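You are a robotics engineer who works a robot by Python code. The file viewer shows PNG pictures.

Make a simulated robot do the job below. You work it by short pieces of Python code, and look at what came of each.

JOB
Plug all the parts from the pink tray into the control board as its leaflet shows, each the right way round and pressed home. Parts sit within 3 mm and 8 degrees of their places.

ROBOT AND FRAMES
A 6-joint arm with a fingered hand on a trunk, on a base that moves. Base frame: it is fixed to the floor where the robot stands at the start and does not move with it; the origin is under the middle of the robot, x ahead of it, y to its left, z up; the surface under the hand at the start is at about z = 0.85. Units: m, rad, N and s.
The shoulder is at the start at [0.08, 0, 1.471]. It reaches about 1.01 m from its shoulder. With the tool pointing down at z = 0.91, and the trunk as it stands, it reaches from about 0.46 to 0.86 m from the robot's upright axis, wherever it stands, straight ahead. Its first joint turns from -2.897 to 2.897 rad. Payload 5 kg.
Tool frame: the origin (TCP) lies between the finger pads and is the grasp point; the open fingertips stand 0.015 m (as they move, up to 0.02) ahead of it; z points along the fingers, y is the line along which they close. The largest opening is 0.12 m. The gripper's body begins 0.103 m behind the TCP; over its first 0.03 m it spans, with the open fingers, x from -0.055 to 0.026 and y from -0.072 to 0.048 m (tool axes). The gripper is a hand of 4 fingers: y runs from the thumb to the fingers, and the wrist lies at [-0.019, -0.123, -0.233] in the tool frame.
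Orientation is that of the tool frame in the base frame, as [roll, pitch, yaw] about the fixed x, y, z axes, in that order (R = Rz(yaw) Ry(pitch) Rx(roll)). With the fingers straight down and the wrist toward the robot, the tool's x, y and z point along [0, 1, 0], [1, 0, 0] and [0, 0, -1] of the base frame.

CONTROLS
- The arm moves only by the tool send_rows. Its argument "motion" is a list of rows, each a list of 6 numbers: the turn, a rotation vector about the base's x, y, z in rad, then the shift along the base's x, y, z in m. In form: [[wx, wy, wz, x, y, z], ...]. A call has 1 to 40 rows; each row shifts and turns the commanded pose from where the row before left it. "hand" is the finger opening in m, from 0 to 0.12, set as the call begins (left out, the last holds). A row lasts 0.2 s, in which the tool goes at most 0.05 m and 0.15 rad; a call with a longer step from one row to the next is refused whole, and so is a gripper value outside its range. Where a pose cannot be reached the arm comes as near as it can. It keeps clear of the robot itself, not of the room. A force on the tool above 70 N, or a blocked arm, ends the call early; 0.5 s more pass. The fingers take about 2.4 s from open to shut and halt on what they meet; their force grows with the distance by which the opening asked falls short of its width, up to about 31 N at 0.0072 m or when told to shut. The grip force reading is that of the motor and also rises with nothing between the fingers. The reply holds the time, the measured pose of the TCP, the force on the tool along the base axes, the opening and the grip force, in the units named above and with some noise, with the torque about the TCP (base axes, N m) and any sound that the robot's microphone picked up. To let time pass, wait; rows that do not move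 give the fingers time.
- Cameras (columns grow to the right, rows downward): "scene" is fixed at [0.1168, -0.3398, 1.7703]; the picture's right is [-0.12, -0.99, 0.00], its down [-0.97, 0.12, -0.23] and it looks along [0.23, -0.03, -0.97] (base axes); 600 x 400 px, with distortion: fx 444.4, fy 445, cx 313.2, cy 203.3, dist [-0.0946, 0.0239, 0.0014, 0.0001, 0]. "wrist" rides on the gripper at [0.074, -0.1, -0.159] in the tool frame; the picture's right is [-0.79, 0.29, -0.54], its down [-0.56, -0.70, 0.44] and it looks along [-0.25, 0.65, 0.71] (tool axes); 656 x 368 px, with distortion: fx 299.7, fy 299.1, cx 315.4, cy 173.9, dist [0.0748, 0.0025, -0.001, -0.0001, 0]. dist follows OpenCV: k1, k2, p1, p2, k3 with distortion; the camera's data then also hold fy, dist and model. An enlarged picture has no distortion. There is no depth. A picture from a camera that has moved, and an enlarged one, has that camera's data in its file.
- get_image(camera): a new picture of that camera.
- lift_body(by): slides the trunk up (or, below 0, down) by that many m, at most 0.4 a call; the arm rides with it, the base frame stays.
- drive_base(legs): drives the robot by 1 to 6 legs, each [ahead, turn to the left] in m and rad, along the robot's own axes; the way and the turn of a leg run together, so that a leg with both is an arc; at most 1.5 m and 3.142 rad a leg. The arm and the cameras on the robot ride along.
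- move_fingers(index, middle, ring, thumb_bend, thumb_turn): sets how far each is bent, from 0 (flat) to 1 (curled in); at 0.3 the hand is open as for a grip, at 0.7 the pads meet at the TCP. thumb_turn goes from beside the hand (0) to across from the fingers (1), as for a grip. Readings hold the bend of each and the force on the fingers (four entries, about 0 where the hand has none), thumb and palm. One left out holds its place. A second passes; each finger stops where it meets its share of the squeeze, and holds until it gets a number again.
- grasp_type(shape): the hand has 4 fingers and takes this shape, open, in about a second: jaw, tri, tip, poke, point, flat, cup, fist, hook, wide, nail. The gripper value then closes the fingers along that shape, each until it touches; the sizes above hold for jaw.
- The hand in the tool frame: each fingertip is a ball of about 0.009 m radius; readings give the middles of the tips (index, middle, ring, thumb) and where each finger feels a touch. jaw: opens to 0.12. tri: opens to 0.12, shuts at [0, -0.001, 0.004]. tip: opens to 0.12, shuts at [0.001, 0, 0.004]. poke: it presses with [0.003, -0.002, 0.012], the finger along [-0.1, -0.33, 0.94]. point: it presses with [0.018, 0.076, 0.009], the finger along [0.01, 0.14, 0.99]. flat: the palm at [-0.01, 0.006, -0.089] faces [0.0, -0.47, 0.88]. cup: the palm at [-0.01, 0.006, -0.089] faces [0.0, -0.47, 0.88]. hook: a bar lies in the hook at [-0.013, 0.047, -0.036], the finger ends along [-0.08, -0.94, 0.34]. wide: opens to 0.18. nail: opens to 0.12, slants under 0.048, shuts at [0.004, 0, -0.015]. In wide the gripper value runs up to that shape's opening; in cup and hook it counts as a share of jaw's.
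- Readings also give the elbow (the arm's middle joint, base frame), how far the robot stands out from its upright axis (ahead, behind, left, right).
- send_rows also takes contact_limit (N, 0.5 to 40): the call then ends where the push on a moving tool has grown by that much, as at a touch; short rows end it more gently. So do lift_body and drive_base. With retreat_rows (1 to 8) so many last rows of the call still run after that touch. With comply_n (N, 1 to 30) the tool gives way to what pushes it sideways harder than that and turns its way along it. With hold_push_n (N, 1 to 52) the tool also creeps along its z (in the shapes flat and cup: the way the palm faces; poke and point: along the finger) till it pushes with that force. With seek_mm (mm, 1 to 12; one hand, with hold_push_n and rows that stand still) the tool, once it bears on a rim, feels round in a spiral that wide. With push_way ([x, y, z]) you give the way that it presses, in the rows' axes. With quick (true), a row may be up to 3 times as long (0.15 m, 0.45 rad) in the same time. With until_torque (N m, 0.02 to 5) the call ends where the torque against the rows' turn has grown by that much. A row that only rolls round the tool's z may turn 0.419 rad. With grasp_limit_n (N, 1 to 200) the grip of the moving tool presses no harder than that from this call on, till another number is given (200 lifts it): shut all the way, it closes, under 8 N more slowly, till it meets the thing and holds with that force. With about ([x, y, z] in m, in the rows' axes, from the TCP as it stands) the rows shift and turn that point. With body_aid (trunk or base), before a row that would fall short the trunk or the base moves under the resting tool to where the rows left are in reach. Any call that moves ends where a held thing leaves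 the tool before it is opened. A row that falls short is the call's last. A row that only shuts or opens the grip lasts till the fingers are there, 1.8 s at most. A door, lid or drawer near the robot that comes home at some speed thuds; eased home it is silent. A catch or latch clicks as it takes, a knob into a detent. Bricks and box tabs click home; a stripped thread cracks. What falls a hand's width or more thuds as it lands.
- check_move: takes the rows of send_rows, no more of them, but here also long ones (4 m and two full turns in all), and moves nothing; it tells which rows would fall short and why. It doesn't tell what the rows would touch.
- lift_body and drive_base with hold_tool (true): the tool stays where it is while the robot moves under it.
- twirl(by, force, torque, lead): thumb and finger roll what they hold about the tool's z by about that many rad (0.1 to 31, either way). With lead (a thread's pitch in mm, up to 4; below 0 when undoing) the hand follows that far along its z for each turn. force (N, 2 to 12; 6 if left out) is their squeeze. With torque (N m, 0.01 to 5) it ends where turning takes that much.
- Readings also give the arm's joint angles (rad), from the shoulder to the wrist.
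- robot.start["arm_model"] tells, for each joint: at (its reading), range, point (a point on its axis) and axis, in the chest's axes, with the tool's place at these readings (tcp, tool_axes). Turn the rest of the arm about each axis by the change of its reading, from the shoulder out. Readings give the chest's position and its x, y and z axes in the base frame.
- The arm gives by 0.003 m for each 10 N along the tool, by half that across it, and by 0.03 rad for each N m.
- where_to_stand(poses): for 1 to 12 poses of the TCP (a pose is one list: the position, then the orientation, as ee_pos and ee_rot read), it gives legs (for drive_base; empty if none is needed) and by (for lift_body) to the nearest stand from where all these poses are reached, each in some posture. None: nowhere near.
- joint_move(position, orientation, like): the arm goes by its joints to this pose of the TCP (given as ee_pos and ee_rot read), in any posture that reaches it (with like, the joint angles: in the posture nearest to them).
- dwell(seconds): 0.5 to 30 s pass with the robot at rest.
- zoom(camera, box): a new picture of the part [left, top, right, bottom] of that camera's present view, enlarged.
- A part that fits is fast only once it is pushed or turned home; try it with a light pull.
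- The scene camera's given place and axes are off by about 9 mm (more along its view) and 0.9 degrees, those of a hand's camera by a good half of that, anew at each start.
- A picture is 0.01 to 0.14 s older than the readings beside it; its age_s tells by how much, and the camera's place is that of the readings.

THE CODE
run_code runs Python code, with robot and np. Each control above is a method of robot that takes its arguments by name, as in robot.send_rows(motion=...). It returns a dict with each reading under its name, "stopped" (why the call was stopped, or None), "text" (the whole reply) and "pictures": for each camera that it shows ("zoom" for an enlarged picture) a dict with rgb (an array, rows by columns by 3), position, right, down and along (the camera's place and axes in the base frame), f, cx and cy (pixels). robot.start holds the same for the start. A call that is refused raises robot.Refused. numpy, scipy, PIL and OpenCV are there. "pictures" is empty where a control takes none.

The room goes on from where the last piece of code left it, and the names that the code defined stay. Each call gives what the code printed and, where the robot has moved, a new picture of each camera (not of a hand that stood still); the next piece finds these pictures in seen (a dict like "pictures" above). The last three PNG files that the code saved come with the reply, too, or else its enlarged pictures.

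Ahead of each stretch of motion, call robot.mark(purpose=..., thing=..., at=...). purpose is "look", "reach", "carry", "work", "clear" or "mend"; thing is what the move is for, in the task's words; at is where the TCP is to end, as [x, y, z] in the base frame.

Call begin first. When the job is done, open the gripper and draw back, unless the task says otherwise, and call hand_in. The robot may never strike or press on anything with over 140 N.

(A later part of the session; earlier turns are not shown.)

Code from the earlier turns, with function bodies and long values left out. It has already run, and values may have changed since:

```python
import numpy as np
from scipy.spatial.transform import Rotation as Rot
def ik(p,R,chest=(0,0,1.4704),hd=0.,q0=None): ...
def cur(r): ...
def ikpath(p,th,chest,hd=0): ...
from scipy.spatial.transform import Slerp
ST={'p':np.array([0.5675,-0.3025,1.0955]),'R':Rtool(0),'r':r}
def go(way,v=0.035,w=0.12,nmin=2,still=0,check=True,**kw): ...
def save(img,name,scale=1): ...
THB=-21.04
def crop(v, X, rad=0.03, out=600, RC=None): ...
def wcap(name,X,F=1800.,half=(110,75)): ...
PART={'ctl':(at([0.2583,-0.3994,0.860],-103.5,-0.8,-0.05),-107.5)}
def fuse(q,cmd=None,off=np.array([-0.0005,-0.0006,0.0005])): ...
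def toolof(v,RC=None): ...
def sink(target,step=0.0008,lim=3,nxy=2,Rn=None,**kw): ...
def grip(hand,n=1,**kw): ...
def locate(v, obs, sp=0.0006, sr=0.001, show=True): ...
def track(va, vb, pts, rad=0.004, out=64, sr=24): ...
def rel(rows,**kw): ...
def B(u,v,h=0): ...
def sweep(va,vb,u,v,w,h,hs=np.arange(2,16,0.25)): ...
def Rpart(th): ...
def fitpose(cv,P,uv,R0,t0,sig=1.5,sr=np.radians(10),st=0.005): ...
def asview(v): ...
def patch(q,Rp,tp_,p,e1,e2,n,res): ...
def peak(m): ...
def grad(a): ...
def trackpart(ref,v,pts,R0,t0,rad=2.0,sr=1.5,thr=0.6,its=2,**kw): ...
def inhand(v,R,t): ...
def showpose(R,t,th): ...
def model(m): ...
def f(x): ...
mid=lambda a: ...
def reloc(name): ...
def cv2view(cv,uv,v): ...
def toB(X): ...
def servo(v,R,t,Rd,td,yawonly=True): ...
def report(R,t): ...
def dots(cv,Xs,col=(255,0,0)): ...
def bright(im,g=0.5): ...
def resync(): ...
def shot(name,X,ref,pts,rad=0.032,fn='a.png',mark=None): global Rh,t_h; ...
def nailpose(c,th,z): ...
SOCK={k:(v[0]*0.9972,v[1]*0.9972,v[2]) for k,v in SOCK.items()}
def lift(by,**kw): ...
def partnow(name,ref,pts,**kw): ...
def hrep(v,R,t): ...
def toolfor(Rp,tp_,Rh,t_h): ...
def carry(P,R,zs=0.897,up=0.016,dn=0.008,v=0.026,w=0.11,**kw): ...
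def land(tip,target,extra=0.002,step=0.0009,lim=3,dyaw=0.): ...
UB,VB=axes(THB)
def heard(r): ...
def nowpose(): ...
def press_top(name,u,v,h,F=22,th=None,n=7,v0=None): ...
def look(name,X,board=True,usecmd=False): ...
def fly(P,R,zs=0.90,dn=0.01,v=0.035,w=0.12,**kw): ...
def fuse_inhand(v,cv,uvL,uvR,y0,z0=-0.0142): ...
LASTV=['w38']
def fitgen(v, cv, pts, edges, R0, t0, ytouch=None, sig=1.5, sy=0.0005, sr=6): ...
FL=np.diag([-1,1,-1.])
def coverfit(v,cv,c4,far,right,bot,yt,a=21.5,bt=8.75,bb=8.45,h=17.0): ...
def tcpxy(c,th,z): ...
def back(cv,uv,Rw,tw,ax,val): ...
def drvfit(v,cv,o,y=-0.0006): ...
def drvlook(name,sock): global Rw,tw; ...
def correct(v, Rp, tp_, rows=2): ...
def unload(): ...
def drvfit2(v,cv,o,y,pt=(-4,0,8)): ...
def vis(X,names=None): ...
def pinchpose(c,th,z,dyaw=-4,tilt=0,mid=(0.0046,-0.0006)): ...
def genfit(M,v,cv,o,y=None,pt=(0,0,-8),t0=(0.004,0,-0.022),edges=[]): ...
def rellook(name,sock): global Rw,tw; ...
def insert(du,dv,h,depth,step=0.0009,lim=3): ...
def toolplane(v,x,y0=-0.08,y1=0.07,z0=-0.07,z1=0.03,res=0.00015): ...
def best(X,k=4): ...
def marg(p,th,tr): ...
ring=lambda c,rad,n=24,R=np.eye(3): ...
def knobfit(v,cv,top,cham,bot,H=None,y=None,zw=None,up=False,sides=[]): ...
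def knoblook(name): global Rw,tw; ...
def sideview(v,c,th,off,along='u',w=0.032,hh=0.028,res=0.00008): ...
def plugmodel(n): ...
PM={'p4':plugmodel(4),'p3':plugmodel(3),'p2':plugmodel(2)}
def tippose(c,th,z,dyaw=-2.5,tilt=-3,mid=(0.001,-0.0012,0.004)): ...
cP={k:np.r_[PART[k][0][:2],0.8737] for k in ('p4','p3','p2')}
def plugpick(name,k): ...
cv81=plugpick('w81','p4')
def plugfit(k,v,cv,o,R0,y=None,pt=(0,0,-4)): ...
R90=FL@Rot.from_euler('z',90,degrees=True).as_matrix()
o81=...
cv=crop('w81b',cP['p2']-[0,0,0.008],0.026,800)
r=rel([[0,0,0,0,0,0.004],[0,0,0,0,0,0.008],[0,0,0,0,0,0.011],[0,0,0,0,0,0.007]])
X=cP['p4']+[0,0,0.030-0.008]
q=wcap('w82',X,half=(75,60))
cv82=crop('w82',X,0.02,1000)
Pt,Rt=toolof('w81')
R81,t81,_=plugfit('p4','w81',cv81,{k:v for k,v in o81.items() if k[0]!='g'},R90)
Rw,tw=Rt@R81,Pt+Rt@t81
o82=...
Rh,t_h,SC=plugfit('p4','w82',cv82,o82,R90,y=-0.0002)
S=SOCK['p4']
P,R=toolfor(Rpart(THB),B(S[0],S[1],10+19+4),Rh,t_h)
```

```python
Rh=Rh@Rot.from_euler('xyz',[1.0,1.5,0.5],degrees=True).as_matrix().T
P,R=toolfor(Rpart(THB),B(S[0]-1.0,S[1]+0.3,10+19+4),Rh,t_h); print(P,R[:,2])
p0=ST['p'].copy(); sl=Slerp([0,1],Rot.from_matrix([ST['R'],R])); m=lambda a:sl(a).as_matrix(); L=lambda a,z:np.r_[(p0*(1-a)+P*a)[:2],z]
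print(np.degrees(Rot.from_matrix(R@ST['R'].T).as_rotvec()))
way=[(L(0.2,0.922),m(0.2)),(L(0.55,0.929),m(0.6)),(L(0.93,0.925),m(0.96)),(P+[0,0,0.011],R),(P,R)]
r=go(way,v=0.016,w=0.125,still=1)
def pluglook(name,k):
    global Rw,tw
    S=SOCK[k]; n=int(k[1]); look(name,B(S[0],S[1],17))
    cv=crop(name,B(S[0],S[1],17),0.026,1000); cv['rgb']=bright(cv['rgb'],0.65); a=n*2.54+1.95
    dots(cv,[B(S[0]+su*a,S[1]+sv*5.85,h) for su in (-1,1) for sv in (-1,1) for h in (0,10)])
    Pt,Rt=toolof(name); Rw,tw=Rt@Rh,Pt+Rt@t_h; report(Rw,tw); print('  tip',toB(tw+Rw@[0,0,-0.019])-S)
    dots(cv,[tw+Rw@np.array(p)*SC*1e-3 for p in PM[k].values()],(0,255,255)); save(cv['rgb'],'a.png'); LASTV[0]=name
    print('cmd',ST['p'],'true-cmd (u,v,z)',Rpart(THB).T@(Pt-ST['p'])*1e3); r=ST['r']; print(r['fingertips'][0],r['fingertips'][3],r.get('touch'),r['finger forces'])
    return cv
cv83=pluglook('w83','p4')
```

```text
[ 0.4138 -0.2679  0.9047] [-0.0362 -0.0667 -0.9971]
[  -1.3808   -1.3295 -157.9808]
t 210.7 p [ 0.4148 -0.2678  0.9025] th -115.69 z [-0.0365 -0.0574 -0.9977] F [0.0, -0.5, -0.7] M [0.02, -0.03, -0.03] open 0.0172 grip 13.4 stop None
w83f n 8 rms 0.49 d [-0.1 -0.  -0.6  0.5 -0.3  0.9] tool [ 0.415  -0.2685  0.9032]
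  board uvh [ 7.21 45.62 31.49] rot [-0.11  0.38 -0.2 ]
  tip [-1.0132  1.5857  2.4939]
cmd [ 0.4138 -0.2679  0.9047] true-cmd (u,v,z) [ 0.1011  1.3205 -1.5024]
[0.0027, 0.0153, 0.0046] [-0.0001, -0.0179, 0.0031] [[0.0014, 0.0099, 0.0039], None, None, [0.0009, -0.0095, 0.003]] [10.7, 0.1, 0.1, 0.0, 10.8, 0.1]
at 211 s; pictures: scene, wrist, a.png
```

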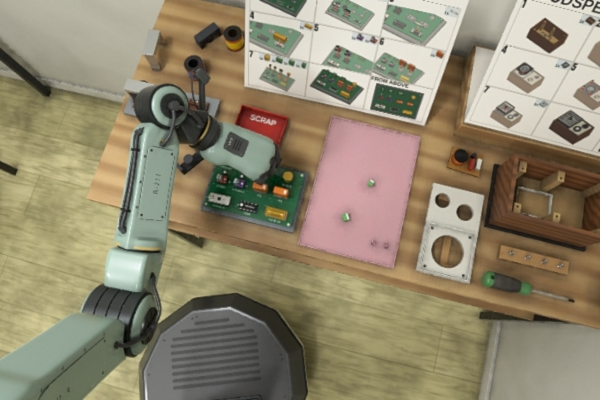

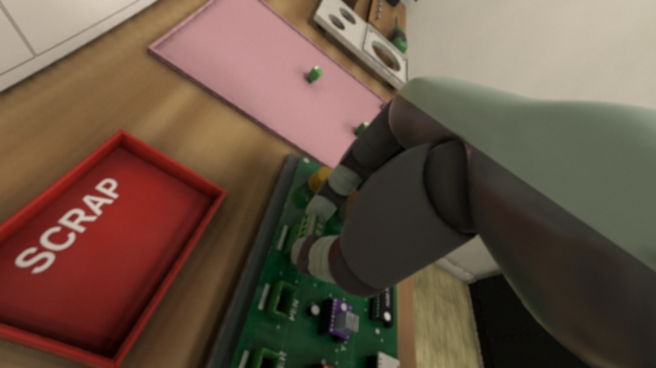

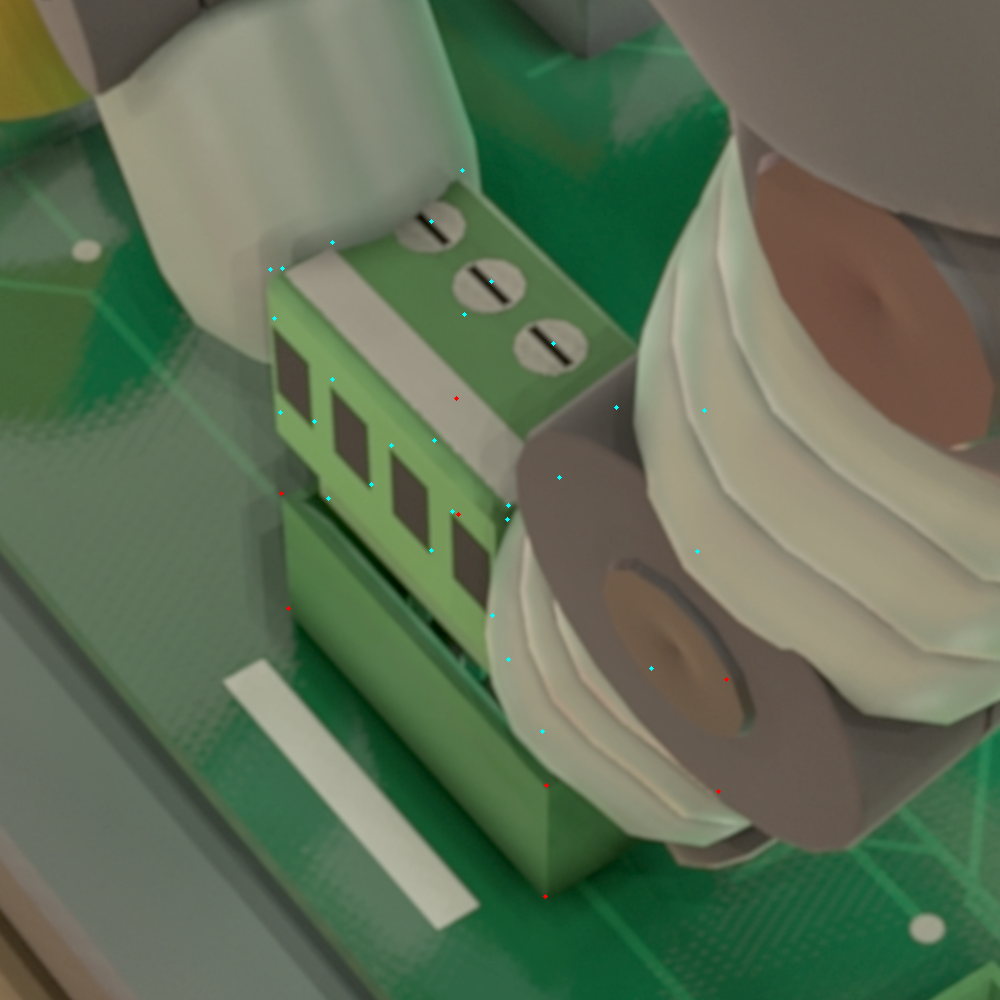

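```python
r=insert(1.3,-1.9,2.3,8.7,step=0.0011,lim=4)
cv84=pluglook('w84','p4')
```

```text
t 212.9 p [ 0.413  -0.2684  0.9003] th -115.53 z [-0.0349 -0.0615 -0.9975] F [0.1, 0.8, 0.4] M [0.01, 0.0, -0.03] open 0.0185 grip 12.4 stop stopped in row 8: the force on the tool changed by as much as was asked; the commanded pose now lies on the row's line, as far along as the tool got
tips [0.0022, 0.0169, 0.0046] [0.0008, -0.0184, 0.0026] ff [11.7, 0.0, 0.0, 0.1, 11.7, 0.0] touch [[0.0014, 0.0088, 0.0036], None, None, [0.0028, -0.0111, 0.003]] meanF None sound None
HEARD: None
w84f n 7 rms 0.40 d [ 0.  -0.  -0.2  0.2  0.2  0.6] tool [ 0.4124 -0.2692  0.9001]
  board uvh [ 8.83 43.52 28.41] rot [-0.01  0.34 -0.09]
  tip [ 0.6181 -0.4806 -0.5851]
cmd [ 0.4115 -0.2684  0.9019] true-cmd (u,v,z) [ 0.4227  1.1242 -1.7611]
[0.0022, 0.0169, 0.0046] [0.0008, -0.0184, 0.0026] [[0.0014, 0.0088, 0.0036], None, None, [0.0028, -0.0111, 0.003]] [11.7, 0.0, 0.0, 0.1, 11.7, 0.0]
at 213 s; pictures: scene, wrist, a.png
```

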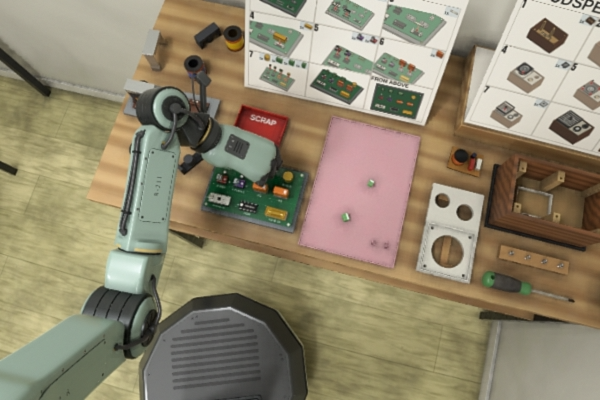

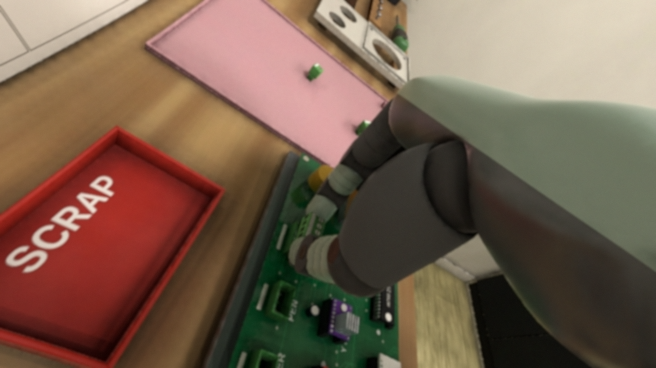

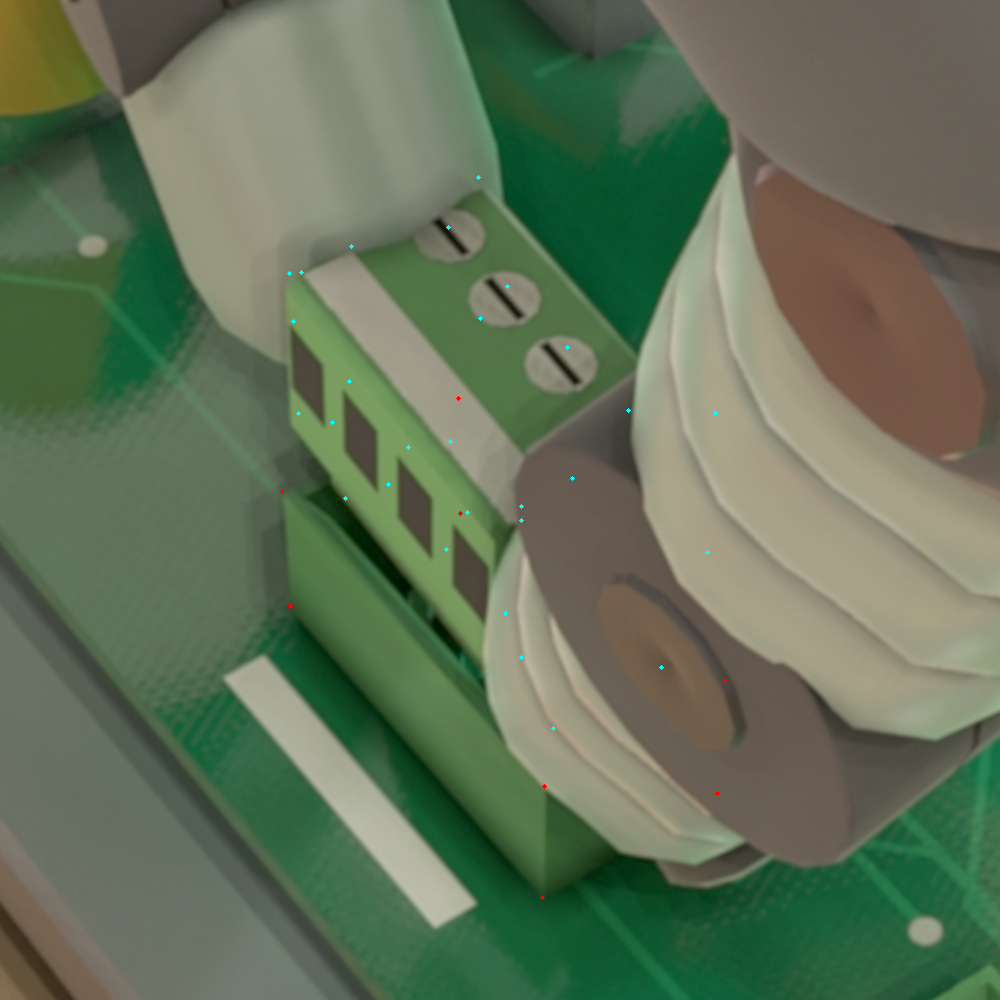

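```python
Rbias=Rot.from_euler('xyz',[1.0,1.5,0.5],degrees=True).as_matrix()
o84=dict(sFR=(303,275),sNR=(352,251),c3=(451,235),c2=(505,299),c1=(561,365),tFR=(287,279),tNR=(482,189),bFR=(291,426),h3a=(290,324),h3b=(326,430),h2a=(343,389),h2b=(378,493),h1a=(397,456),h1b=(434,560),h0a=(452,523))
o83=dict(sFR=(288,271),sNR=(334,248),c3=(433,226),c2=(490,286),c1=(551,348),tFR=(270,279),tNR=(459,181),bFR=(278,429),h3a=(275,326),h3b=(312,428),h2a=(332,386),h2b=(369,488),h1a=(391,447),h1b=(429,550),h0a=(451,511))
for v_,cv_,o_,y_ in [('w83',cv83,o83,0.0003),('w84',cv84,o84,-0.0005)]:
    R_,t_,s_=plugfit('p4',v_,cv_,o_,R90,y=y_); R_=R_@Rbias.T
    Pt,Rt=toolof(v_); Rw,tw=Rt@R_,Pt+Rt@t_; report(Rw,tw)
    for su in (-1,1):
        for sv in (-1,1): print(su,sv,(toB(tw+Rw@np.array([su*9.7,sv*3.6,-19])*1e-3)-SOCK['p4']).round(2))
c=crop('w84',B(19,47,11),0.009,800); save(bright(c['rgb'],0.5),'a.png')
```

```text
res [-2.5  1.3 -0.5  0.6 -1.   1.9  0.3  0.6  0.3 -0.9  0.5 -2.1  0.8  0.7  0.1 -2.9 -0.4 -0.4  0.4  0.2 -0.2 -1.3  0.6  0.4  0.  -0.1  0.3  1.2  0.2
 -0.5] -0.4 
 inhand t [ 1.66 -0.22 -1.52] rot [-3.07  6.83 94.2 ] sd [0.49 0.54 0.32] [0.33 0.52 0.8 ]
rel rot [2.37 6.24 4.31]
scale 1.0090665619158328 t [ 0.001   0.0007 -0.0001]
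world [ 0.4156 -0.2696  0.9034] [   1.9    2.2 -111.3]
  board uvh [ 7.78 45.25 30.51] rot [ 0.94  0.71 -0.57]
-1 -1 [-10.29  -1.95   1.58]
-1 1 [-10.22   5.25   1.69]
1 -1 [ 9.11 -2.14  1.33]
1 1 [9.18 5.06 1.45]
res [-1.6  0.5 -0.4  1.1 -0.4  1.4  0.2  0.1  0.5 -1.4  0.4 -1.2  0.7  0.4  1.  -2.8 -0.   1.  -0.6 -0.2 -0.  -0.5 -0.1  0.3  0.3 -0.3 -0.7  0.6  0.7
 -0.1] -1.0 
 inhand t [ 3.2  -2.23 -3.95] rot [-2.39  5.12 91.69] sd [0.5  0.55 0.33] [0.31 0.49 0.75]
rel rot [1.73 4.76 1.75]
scale 1.0199096167907085 t [ 0.0018 -0.0002 -0.0008]
world [ 0.4142 -0.2698  0.901 ] [   1.4    0.7 -113.8]
  board uvh [ 8.51 44.03 28.12] rot [ 0.4  -0.77 -3.04]
-1 -1 [-9.21 -2.92 -1.03]
-1 1 [-8.82  4.27 -0.98]
1 -1 [10.17 -3.95 -0.77]
1 1 [10.55  3.24 -0.72]
at 213 s; pictures: a.png
```

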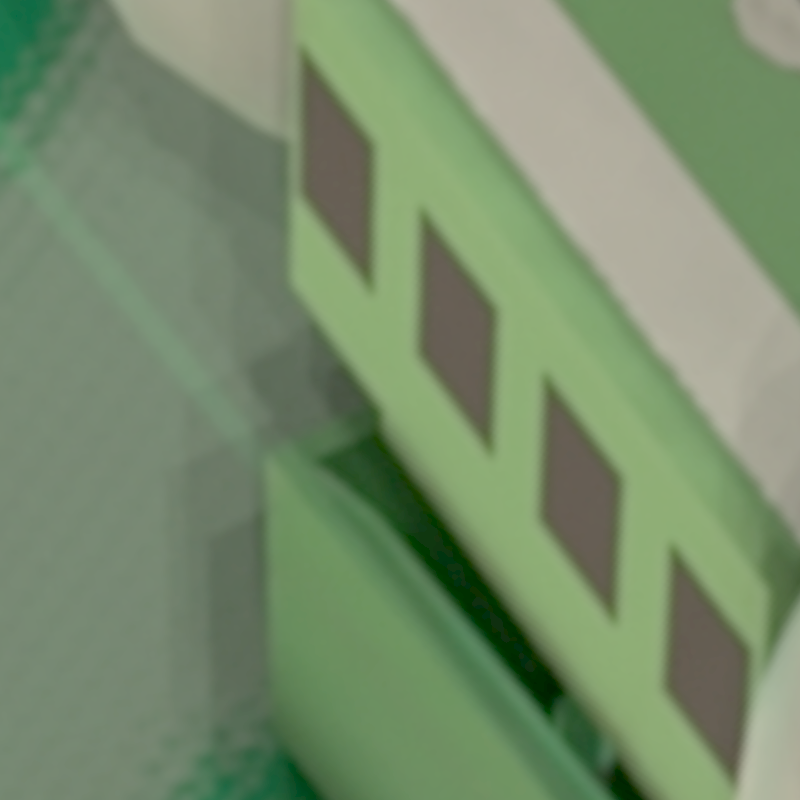

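```python
robot.mark(purpose='work',thing='4-pin plug',at=list(map(float,ST['p']-[0,0,0.007])))
r=rel([[0,0,np.radians(2.2),*(-0.0007*UB+0.0003*VB)]])
def seat(F=15,mm=1.5,g=18):
    r=rel([[0]*6]*4,hold_push_n=F,push_way=[0,0,-1],seek_mm=mm,hand=0.0,grasp_limit_n=g); heard(r); print(r['text'][r['text'].index('chest axes'):].split('\n',1)[-1])
    if r['stopped']: ST['p'],ST['R']=nowpose(),cur(r)[1]
    return r
r=seat()
cv85=pluglook('w85','p4')
```

```text
t 213.4 p [ 0.4129 -0.268   0.9006] th -113.47 z [-0.0332 -0.0614 -0.9976] F [0.0, -0.7, 1.5] M [0.0, -0.03, 0.01] open 0.0182 grip 13.1 stop None
tips [0.0022, 0.0169, 0.0046] [0.0008, -0.0184, 0.0026] ff [11.3, 0.0, 0.0, 0.0, 11.4, 0.0] touch [[0.0018, 0.0096, 0.0035], None, None, [0.0012, -0.0113, 0.0034]] meanF None sound None
t 230.3 p [ 0.4119 -0.2675  0.8954] th -113.75 z [-0.0403 -0.0767 -0.9962] F [-0.7, 0.7, 7.1] M [-0.01, -0.02, -0.03] open 0.0183 grip 18.1 stop None
tips [0.0025, 0.0157, 0.0054] [0.0022, -0.0165, 0.003] ff [16.3, 0.0, 0.0, 0.0, 16.7, 0.0] touch [[0.0036, 0.0097, 0.0042], None, None, [0.0007, -0.0106, 0.0033]] meanF [-0.11, 0.43, 5.98] sound None
HEARD: None
chest axes: [[1.0, 0.0, 0.0005], [0.0, 1.0, -0.0003], [-0.0005, 0.0003, 1.0]]
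w85f n 7 rms 0.43 d [ 0.1  0.2 -0.   0.1  0.3  1. ] tool [ 0.4127 -0.2677  0.8966]
  board uvh [ 7.27 43.24 24.85] rot [-0.03 -0.59  1.78]
  tip [-0.6388 -0.7684 -4.1536]
cmd [ 0.4121 -0.2679  0.9019] true-cmd (u,v,z) [-0.38    0.5323 -5.3333]
[0.0025, 0.0157, 0.0054] [0.0022, -0.0165, 0.003] [[0.0036, 0.0097, 0.0042], None, None, [0.0007, -0.0106, 0.0033]] [16.3, 0.0, 0.0, 0.0, 16.7, 0.0]
at 230 s; pictures: scene, wrist, a.png
```

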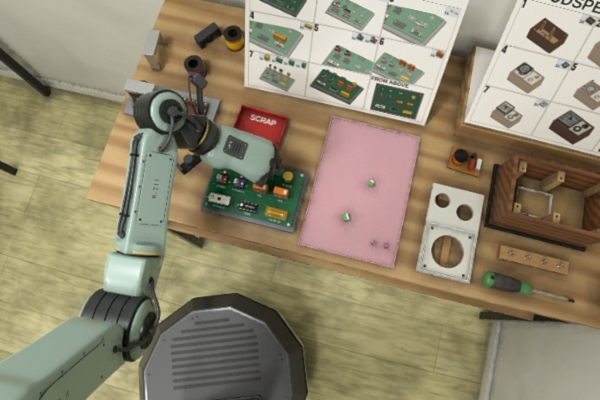

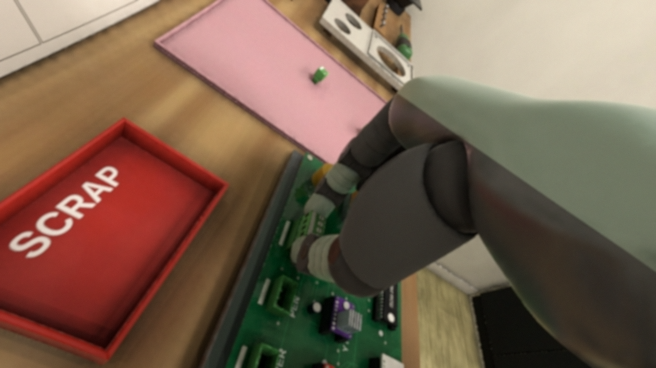

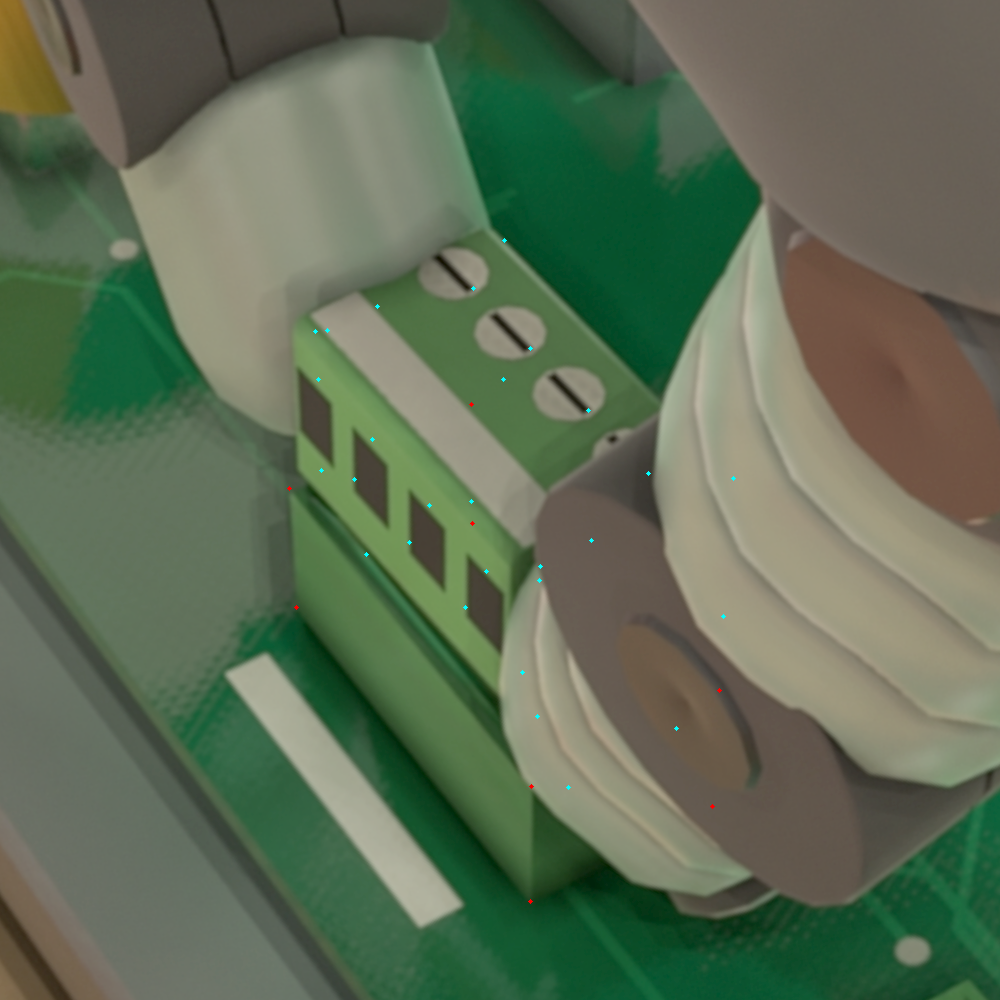

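```python
print(ST['r']['text'][:300])
r=rel([[0]*6]*8,hold_push_n=20,push_way=[0,0,-1],hand=0.0,grasp_limit_n=22); heard(r)
cv86=pluglook('w86','p4')
```

```text
clock: 230.3
ee_pos: [0.4119, -0.2675, 0.8954]
ee_rot: [3.055, 0.006, -0.415]
contact_force: [-0.7, 0.7, 7.1]
mean force: [-0.11, 0.43, 5.98]
moment: [-0.01, -0.02, -0.03]
opening: 0.0183
grip_force: 18.1
shape: tip
bend: [0.65, 1.0, 1.0, 0.64, 1.0]
finger forces: [16.3, 0.0, 0.0, 0.0, 16.7, 0.0]
fi
t 232.1 p [ 0.4128 -0.2688  0.8906] th -113.55 z [-0.0344 -0.0815 -0.9961] F [-2.0, 1.5, 19.3] M [0.01, -0.04, 0.01] open 0.0185 grip 21.8 stop None
tips [0.0014, 0.0154, 0.0046] [0.0, -0.0163, 0.0022] ff [23.1, 0.0, 0.1, 0.0, 24.9, 0.0] touch [[0.0012, 0.0092, 0.0036], None, None, [0.0013, -0.0107, 0.0032]] meanF [-1.22, 0.71, 14.81] sound None
HEARD: heard: snap
w86f n 5 rms 0.57 d [-0.  -0.1 -0.6  0.4  0.4  0.7] tool [ 0.4136 -0.2683  0.8904]
  board uvh [ 7.47 44.31 18.64] rot [ 0.23 -0.69  1.92]
  tip [ -0.397    0.3851 -10.3609]
cmd [ 0.4121 -0.2679  0.9019] true-cmd (u,v,z) [ -0.167    1.6035 -11.5476]
[0.0014, 0.0154, 0.0046] [0.0, -0.0163, 0.0022] [[0.0012, 0.0092, 0.0036], None, None, [0.0013, -0.0107, 0.0032]] [23.1, 0.0, 0.1, 0.0, 24.9, 0.0]
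at 232 s; pictures: scene, wrist, a.png
```

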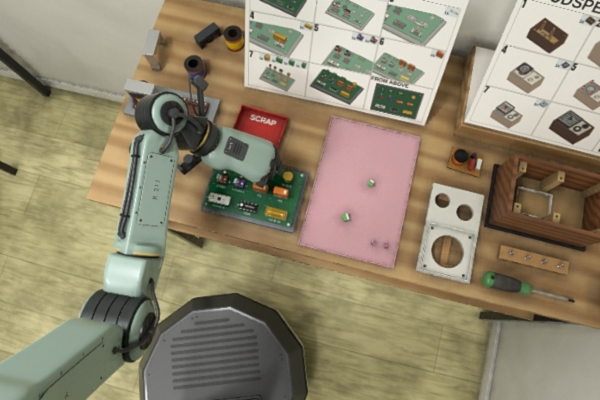

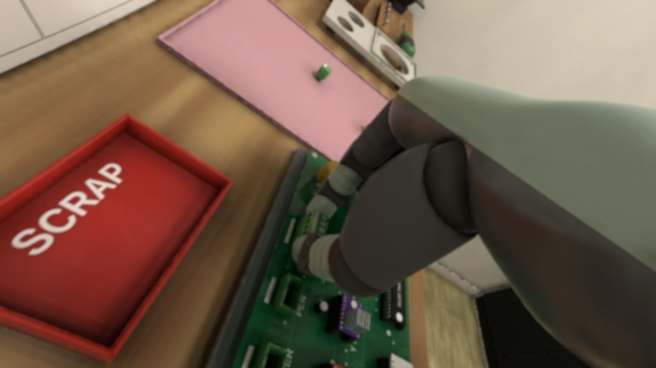

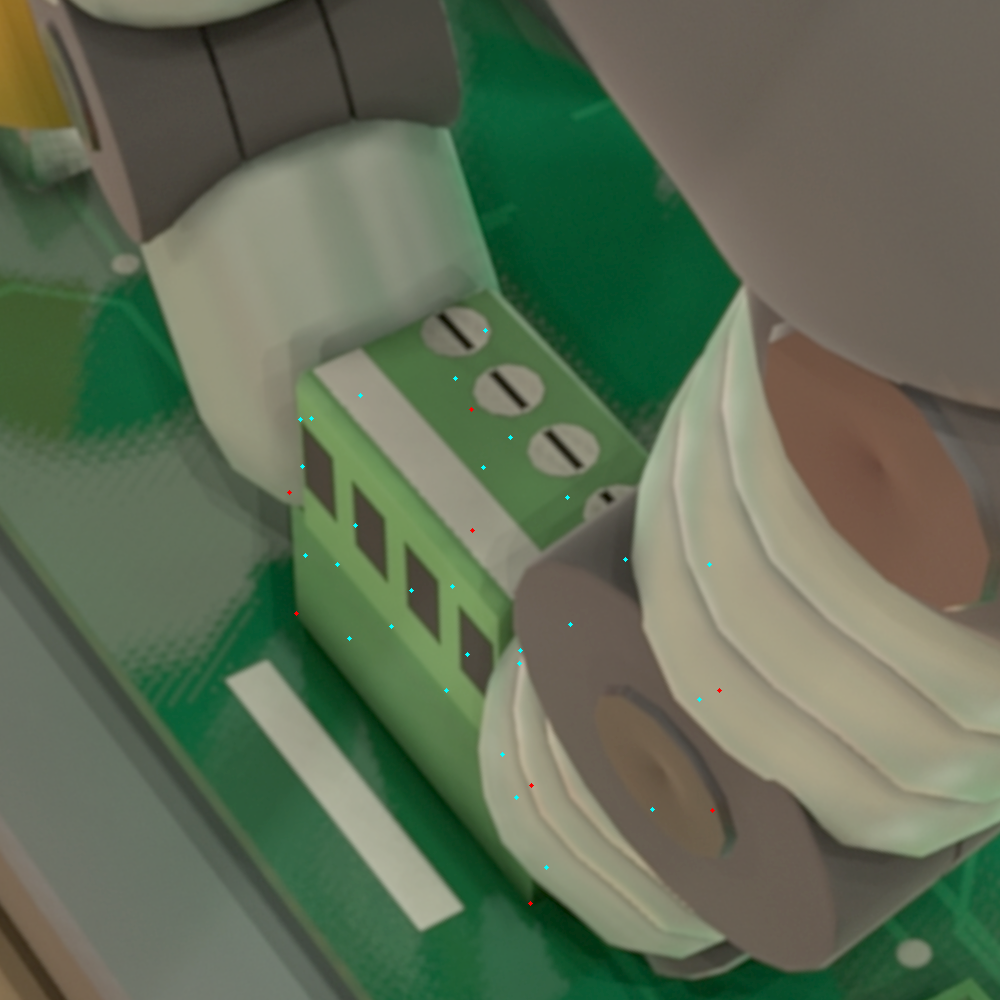

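```python
ST['R']=cur(ST['r'])[1]; ST['p']=nowpose()
Pg,Rg=tippose(cP['p3'],PART['p3'][1],0.8697+0.0018,dyaw=-3.5,tilt=-4,mid=(0.0012,-0.001,0.004)); Pg=Pg+[0.0005,0.0005,0]; print(Pg)
robot.mark(purpose='clear',thing='4-pin plug',at=list(map(float,ST['p']+[0,0,0.03])))
unload()
r=rel([[0,0,0,0,0,0.001],[0,0,0,0,0,0.007],[0,0,0,0,0,0.013]],hand=0.026)
robot.mark(purpose='reach',thing='3-pin plug',at=list(map(float,Pg)))
p0=ST['p'].copy(); sl=Slerp([0,1],Rot.from_matrix([ST['R'],Rg])); m=lambda a:sl(a).as_matrix(); L=lambda a,z:np.r_[(p0*(1-a)+Pg*a)[:2],z]
way=[(L(0.04,0.927),m(0.03)),(L(0.2,0.933),m(0.2)),(L(0.6,0.931),m(0.65)),(L(0.94,0.908),m(0.98)),(Pg+[0,0,0.021],Rg),(Pg,Rg)]
r=go(way,v=0.026,still=1)
cv87=plugpick('w87','p3')
```

```text
[ 0.2938 -0.4303  0.8756]
t 232.7 p [ 0.4136 -0.2688  0.8908] th -113.63 z [-0.0406 -0.0777 -0.9961] F [1.4, -2.0, 1.9] M [0.02, 0.0, 0.03] open 0.018 grip 22.4 stop None
tips [0.0016, 0.015, 0.004] [0.0009, -0.0168, 0.0021] ff [20.7, 0.0, 0.0, 0.0, 19.8, 0.1] touch [[0.0004, 0.01, 0.0047], None, None, [0.001, -0.0097, 0.0024]] meanF None sound None
t 233.8 p [ 0.4128 -0.268   0.9092] th -113.46 z [-0.0405 -0.0756 -0.9963] F [0.1, -0.2, -1.0] M [0.0, 0.0, -0.01] open 0.0252 grip 0.1 stop None
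tips [0.0004, 0.0197, 0.0056] [0.001, -0.0206, 0.0026] ff [0.1, 0.1, 0.0, 0.0, 0.1, 0.1] touch None meanF None sound None
t 236.5 p [ 0.2937 -0.4293  0.8744] th -82.57 z [-0.0026 -0.0654 -0.9979] F [0.4, 0.2, 0.8] M [0.02, 0.01, -0.02] open 0.0276 grip 0.1 stop None
[[0.0014, 0.0215, 0.0058], [-0.011, -0.0052, -0.0555], [-0.0324, -0.008, -0.0662], [0.0002, -0.0229, 0.0028]] None [0.0, 0.1, 0.1, 0.0, 0.1, 0.1]
at 237 s; pictures: scene, wrist, a.png
```

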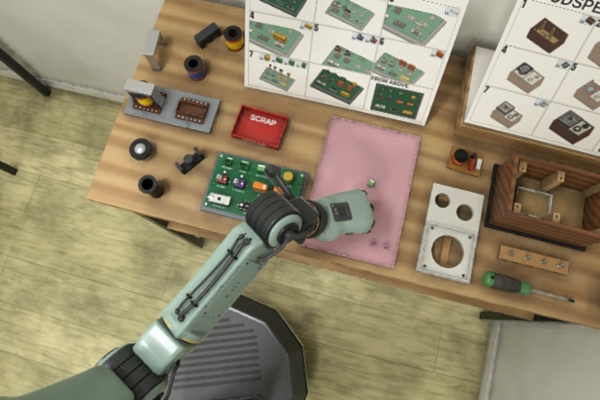

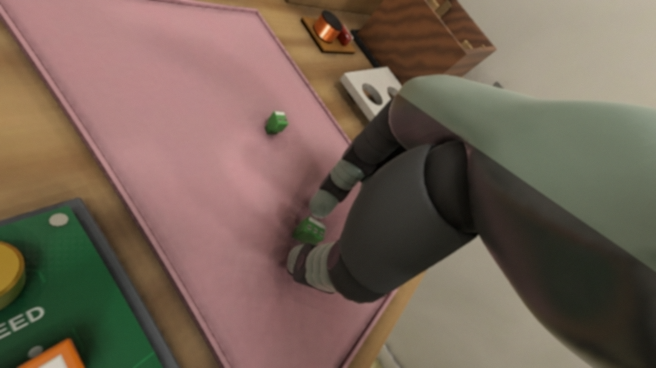

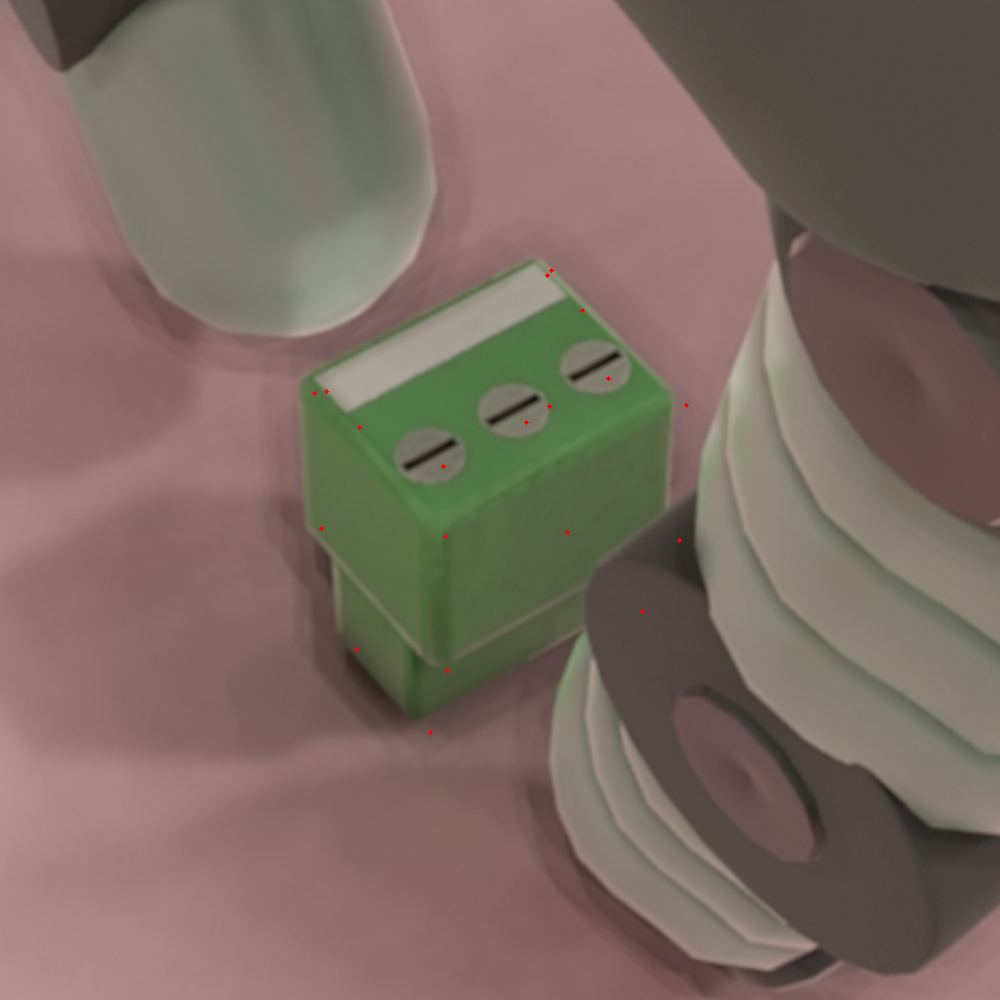

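```python
o87=dict(sFL=(314,377),sFR=(534,265),sNL=(347,412),sNR=(568,298),c0=(430,456),c1=(514,411),c2=(595,367),tFL=(301,384),tFR=(537,258),tNR=(672,395),tNL=(436,522),bFL=(307,523),bNL=(437,667),gFL=(340,637),gNL=(415,719))
R_,t_,s=plugfit('p3','w87',cv87,o87,FL)
Pt,Rt=toolof('w87'); C=cv87['position']; tw=Pt+Rt@t_; s=(0.8737-C[2])/(tw[2]-C[2]); tw=C+s*(tw-C); tt=Rt.T@(tw-[0,0,0.004]-Pt); print('scale',s,'pinch point in tool',tt*1e3)
# calibrate the model on this upright view
Rw=Rpart(PART['p3'][1]); CAL={}
for n,uv in o87.items():
    p=np.array(PM['p3'][n]); X=tw+Rw@p*1e-3; d=cv87['along']+(uv[0]-cv87['cx'])/cv87['f']*cv87['right']+(uv[1]-cv87['cy'])/cv87['f']*cv87['down']; d/=np.linalg.norm(d)
    Y=C+d*((X-C)@d); CAL[n]=Rw.T@(Y-tw)*1e3-p
print({k:v.round(2) for k,v in CAL.items()})
```

```text
res [-0.2  1.3 -0.2 -0.3  0.3  1.7  0.1  0.3  1.  -0.7  0.1 -0.3 -0.  -0.1  0.  -0.8 -0.2  0.6  0.7 -0.6 -0.7  1.3 -0.4 -2.5 -1.1 -4.2  0.4  0.8  0.1
  1.2] 0.1 
 inhand t [0.88 0.67 0.44] rot [-3.38  1.4   4.16] sd [0.33 0.29 0.28] [0.24 0.37 0.56]
rel rot [-3.38  1.4   4.16]
world [ 0.2947 -0.4306  0.874 ] [   0.3    0.6 -168.4]
scale 1.002080161115304 pinch point in tool [0.7805 0.6345 4.7657]
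{'sFL': array([0.05, 0.08, 0.08]), 'sFR': array([-0.06,  0.02, -0.02]), 'sNL': array([0.06, 0.11, 0.11]), 'sNR': array([-0.04,  0.06,  0.02]), 'c0': array([-0.07, -0.02, -0.04]), 'c1': array([-0.  , -0.03, -0.02]), 'c2': array([-0.  , -0.01, -0.01]), 'tFL': array([-0.07, -0.03, -0.06]), 'tFR': array([-0.04,  0.08,  0.05]), 'tNR': array([-0.07, -0.  , -0.04]), 'tNL': array([ 0.18, -0.02,  0.07]), 'bFL': array([-0.23, -0.13, -0.19]), 'bNL': array([-0.15, -0.35, -0.29]), 'gFL': array([-0.21,  0.16,  0.02]), 'gNL': array([-0.1 ,  0.13,  0.04])}
at 237 s; pictures: none, as the robot has not moved
```

```python
r=rel([[0,0,0,*(ST['R']@np.array([0,0.0013,0.0012]))]])
r=grip(0.0,grasp_limit_n=14)
assert r['touch'][0] is not None and r['touch'][3] is not None
robot.mark(purpose='carry',thing='3-pin plug',at=list(map(float,B(-35,44,21))))
r=rel([[0,0,0,0,0,0.004],[0,0,0,0,0,0.009],[0,0,0,0,0,0.012],[0,0,0,0,0,0.008]])
X=cP['p3']+[0,0,0.033-0.008]
q=wcap('w88',X,half=(75,60)); fuse(q)
cv88=crop('w88',X,0.02,1000); save(bright(cv88['rgb'],0.7),'a.png')
```

```text
t 237.2 p [ 0.2941 -0.4306  0.8721] th -82.68 z [-0.0027 -0.0654 -0.9979] F [-0.6, -0.3, 0.2] M [0.02, -0.03, 0.0] open 0.0276 grip 0.0 stop None
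tips [0.0014, 0.0215, 0.0058] [0.0002, -0.0229, 0.0028] ff [0.0, 0.0, 0.0, 0.1, 0.0, 0.0] touch None meanF None sound None
t 238.9 p [ 0.2941 -0.4306  0.872 ] th -82.68 z [-0.0027 -0.0654 -0.9979] F [0.6, 0.4, -0.6] M [0.02, -0.01, 0.01] open 0.0104 grip 13.6 stop None
tips [0.0031, 0.0121, 0.0038] [-0.0001, -0.0138, 0.0027] ff [12.2, 0.1, 0.0, 0.1, 12.3, 0.0] touch [[0.0021, 0.0057, 0.0039], None, None, [0.0014, -0.0062, 0.0035]]
t 240.2 p [ 0.2952 -0.4308  0.9069] th -82.68 z [-0.0027 -0.0654 -0.9979] F [-0.2, -0.1, -0.3] M [-0.03, 0.02, 0.02] open 0.0099 grip 14.1 stop None
tips [0.0031, 0.0121, 0.0038] [-0.0002, -0.0135, 0.003] ff [12.4, 0.0, 0.0, 0.1, 12.4, 0.0] touch [[0.0023, 0.0058, 0.0044], None, None, [0.0018, -0.0058, 0.0043]] meanF None sound None
at 240 s; pictures: scene, wrist, a.png
```

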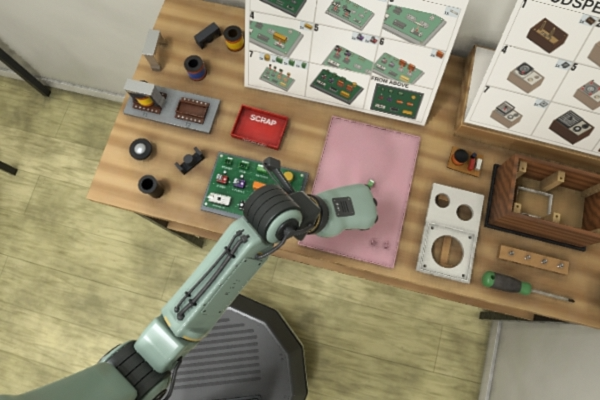

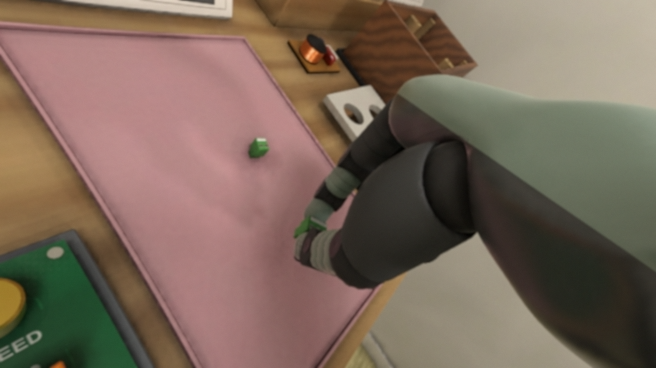

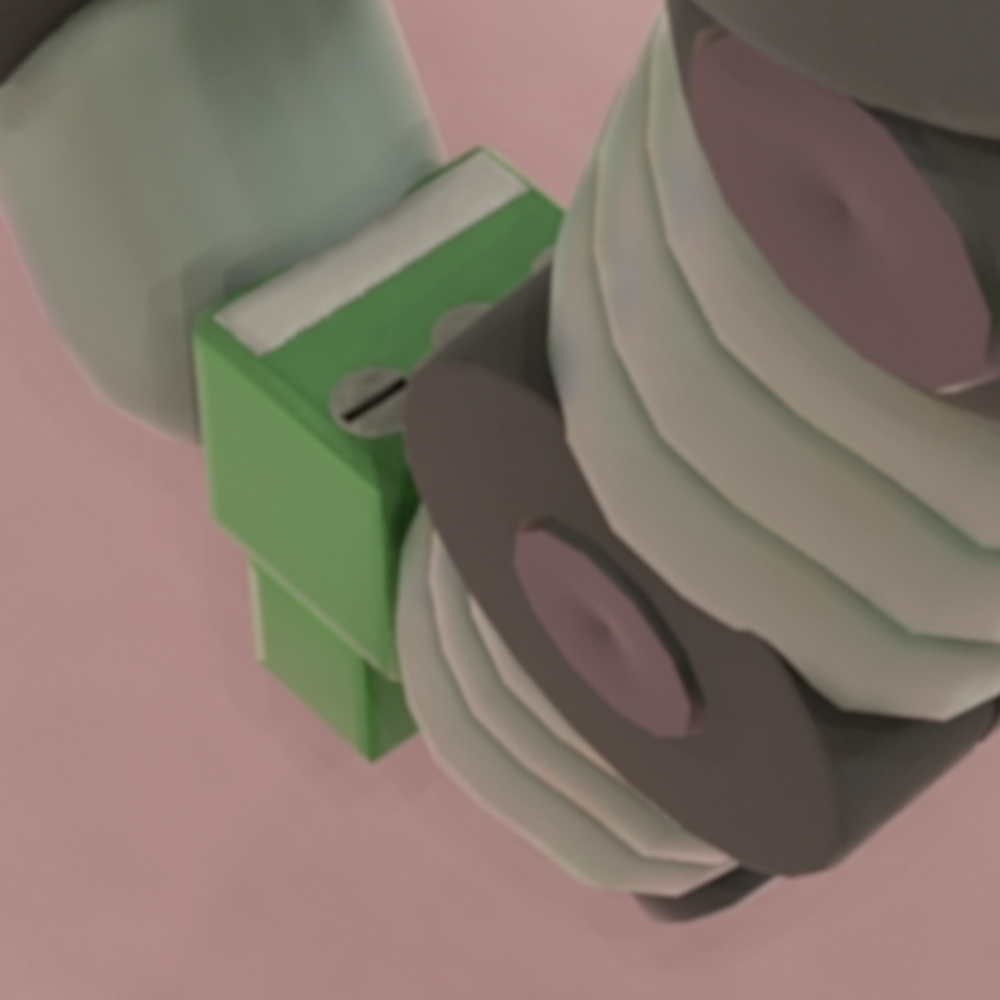

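```python
for n,dv_ in CAL.items(): PM['p3'][n]=tuple(np.array(PM['p3'][n])+dv_)
o88=dict(sFL=(213,317),sFR=(482,152),sNL=(260,356),sNR=(529,189),c0=(376,402),tFL=(195,326),tFR=(483,145),tNL=(385,485),bFL=(213,520),bNL=(395,681),gFL=(258,660),gNL=(372,762))
Rh,t_h,SC=plugfit('p3','w88',cv88,o88,FL,y=0.0002)
def plugcarry(k,du=-0.8,dv=0.6,zs=0.931):
    S=SOCK[k]; P,R=toolfor(Rpart(THB),B(S[0]+du,S[1]+dv,10+19+3.5),Rh,t_h); print(P,R[:,2])
    p0=ST['p'].copy(); sl=Slerp([0,1],Rot.from_matrix([ST['R'],R])); m=lambda a:sl(a).as_matrix(); L=lambda a,z:np.r_[(p0*(1-a)+P*a)[:2],z]
    way=[(L(0.12,0.922),m(0.12)),(L(0.35,zs),m(0.4)),(L(0.9,zs),m(0.95)),(P+[0,0,0.015],R),(P,R)]
    return go(way,v=0.024,w=0.11,still=1)
r=plugcarry('p3')
cv89=pluglook('w89','p3')
```

```text
res [-1.  -0.8 -0.4  0.8 -0.6 -0.1  0.4  1.1 -1.6  0.3 -0.2 -0.   0.4 -0.1  2.3  0.  -1.3 -3.   2.1  0.5  1.8  1.8 -0.9 -1.4] -0.2 
 inhand t [ 0.54  1.3  -0.93] rot [-5.88  0.78  7.88] sd [0.29 0.27 0.29] [0.2  0.33 0.49]
rel rot [-5.88  0.78  7.88]
scale 0.9936365899411207 t [ 0.001   0.0006 -0.0019]
world [ 0.2961 -0.4318  0.909 ] [  -2.2    0.2 -164.8]
[ 0.4299 -0.2295  0.9034] [ 0.0869 -0.0559 -0.9946]
t 243.3 p [ 0.4302 -0.2277  0.9002] th -29.05 z [ 0.0759 -0.064  -0.9951] F [0.3, 0.2, -0.2] M [0.0, 0.05, 0.0] open 0.01 grip 13.7 stop None
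w89f n 19 rms 0.48 d [-0.   0.3  0.3 -1.   0.8  1.2] tool [ 0.4286 -0.227   0.9019]
  board uvh [-37.55  42.56  31.03] rot [-0.39 -0.65  0.01]
  tip [-2.4355 -1.5642  2.0282]
cmd [ 0.4299 -0.2295  0.9034] true-cmd (u,v,z) [-1.8296 -2.0493 -1.459 ]
[0.0031, 0.0121, 0.0038] [0.0007, -0.013, 0.0025] [[0.0019, 0.0062, 0.0041], None, None, [0.0009, -0.0059, 0.0037]] [12.9, 0.0, 0.0, 0.0, 12.9, 0.0]
at 243 s; pictures: scene, wrist, a.png
```

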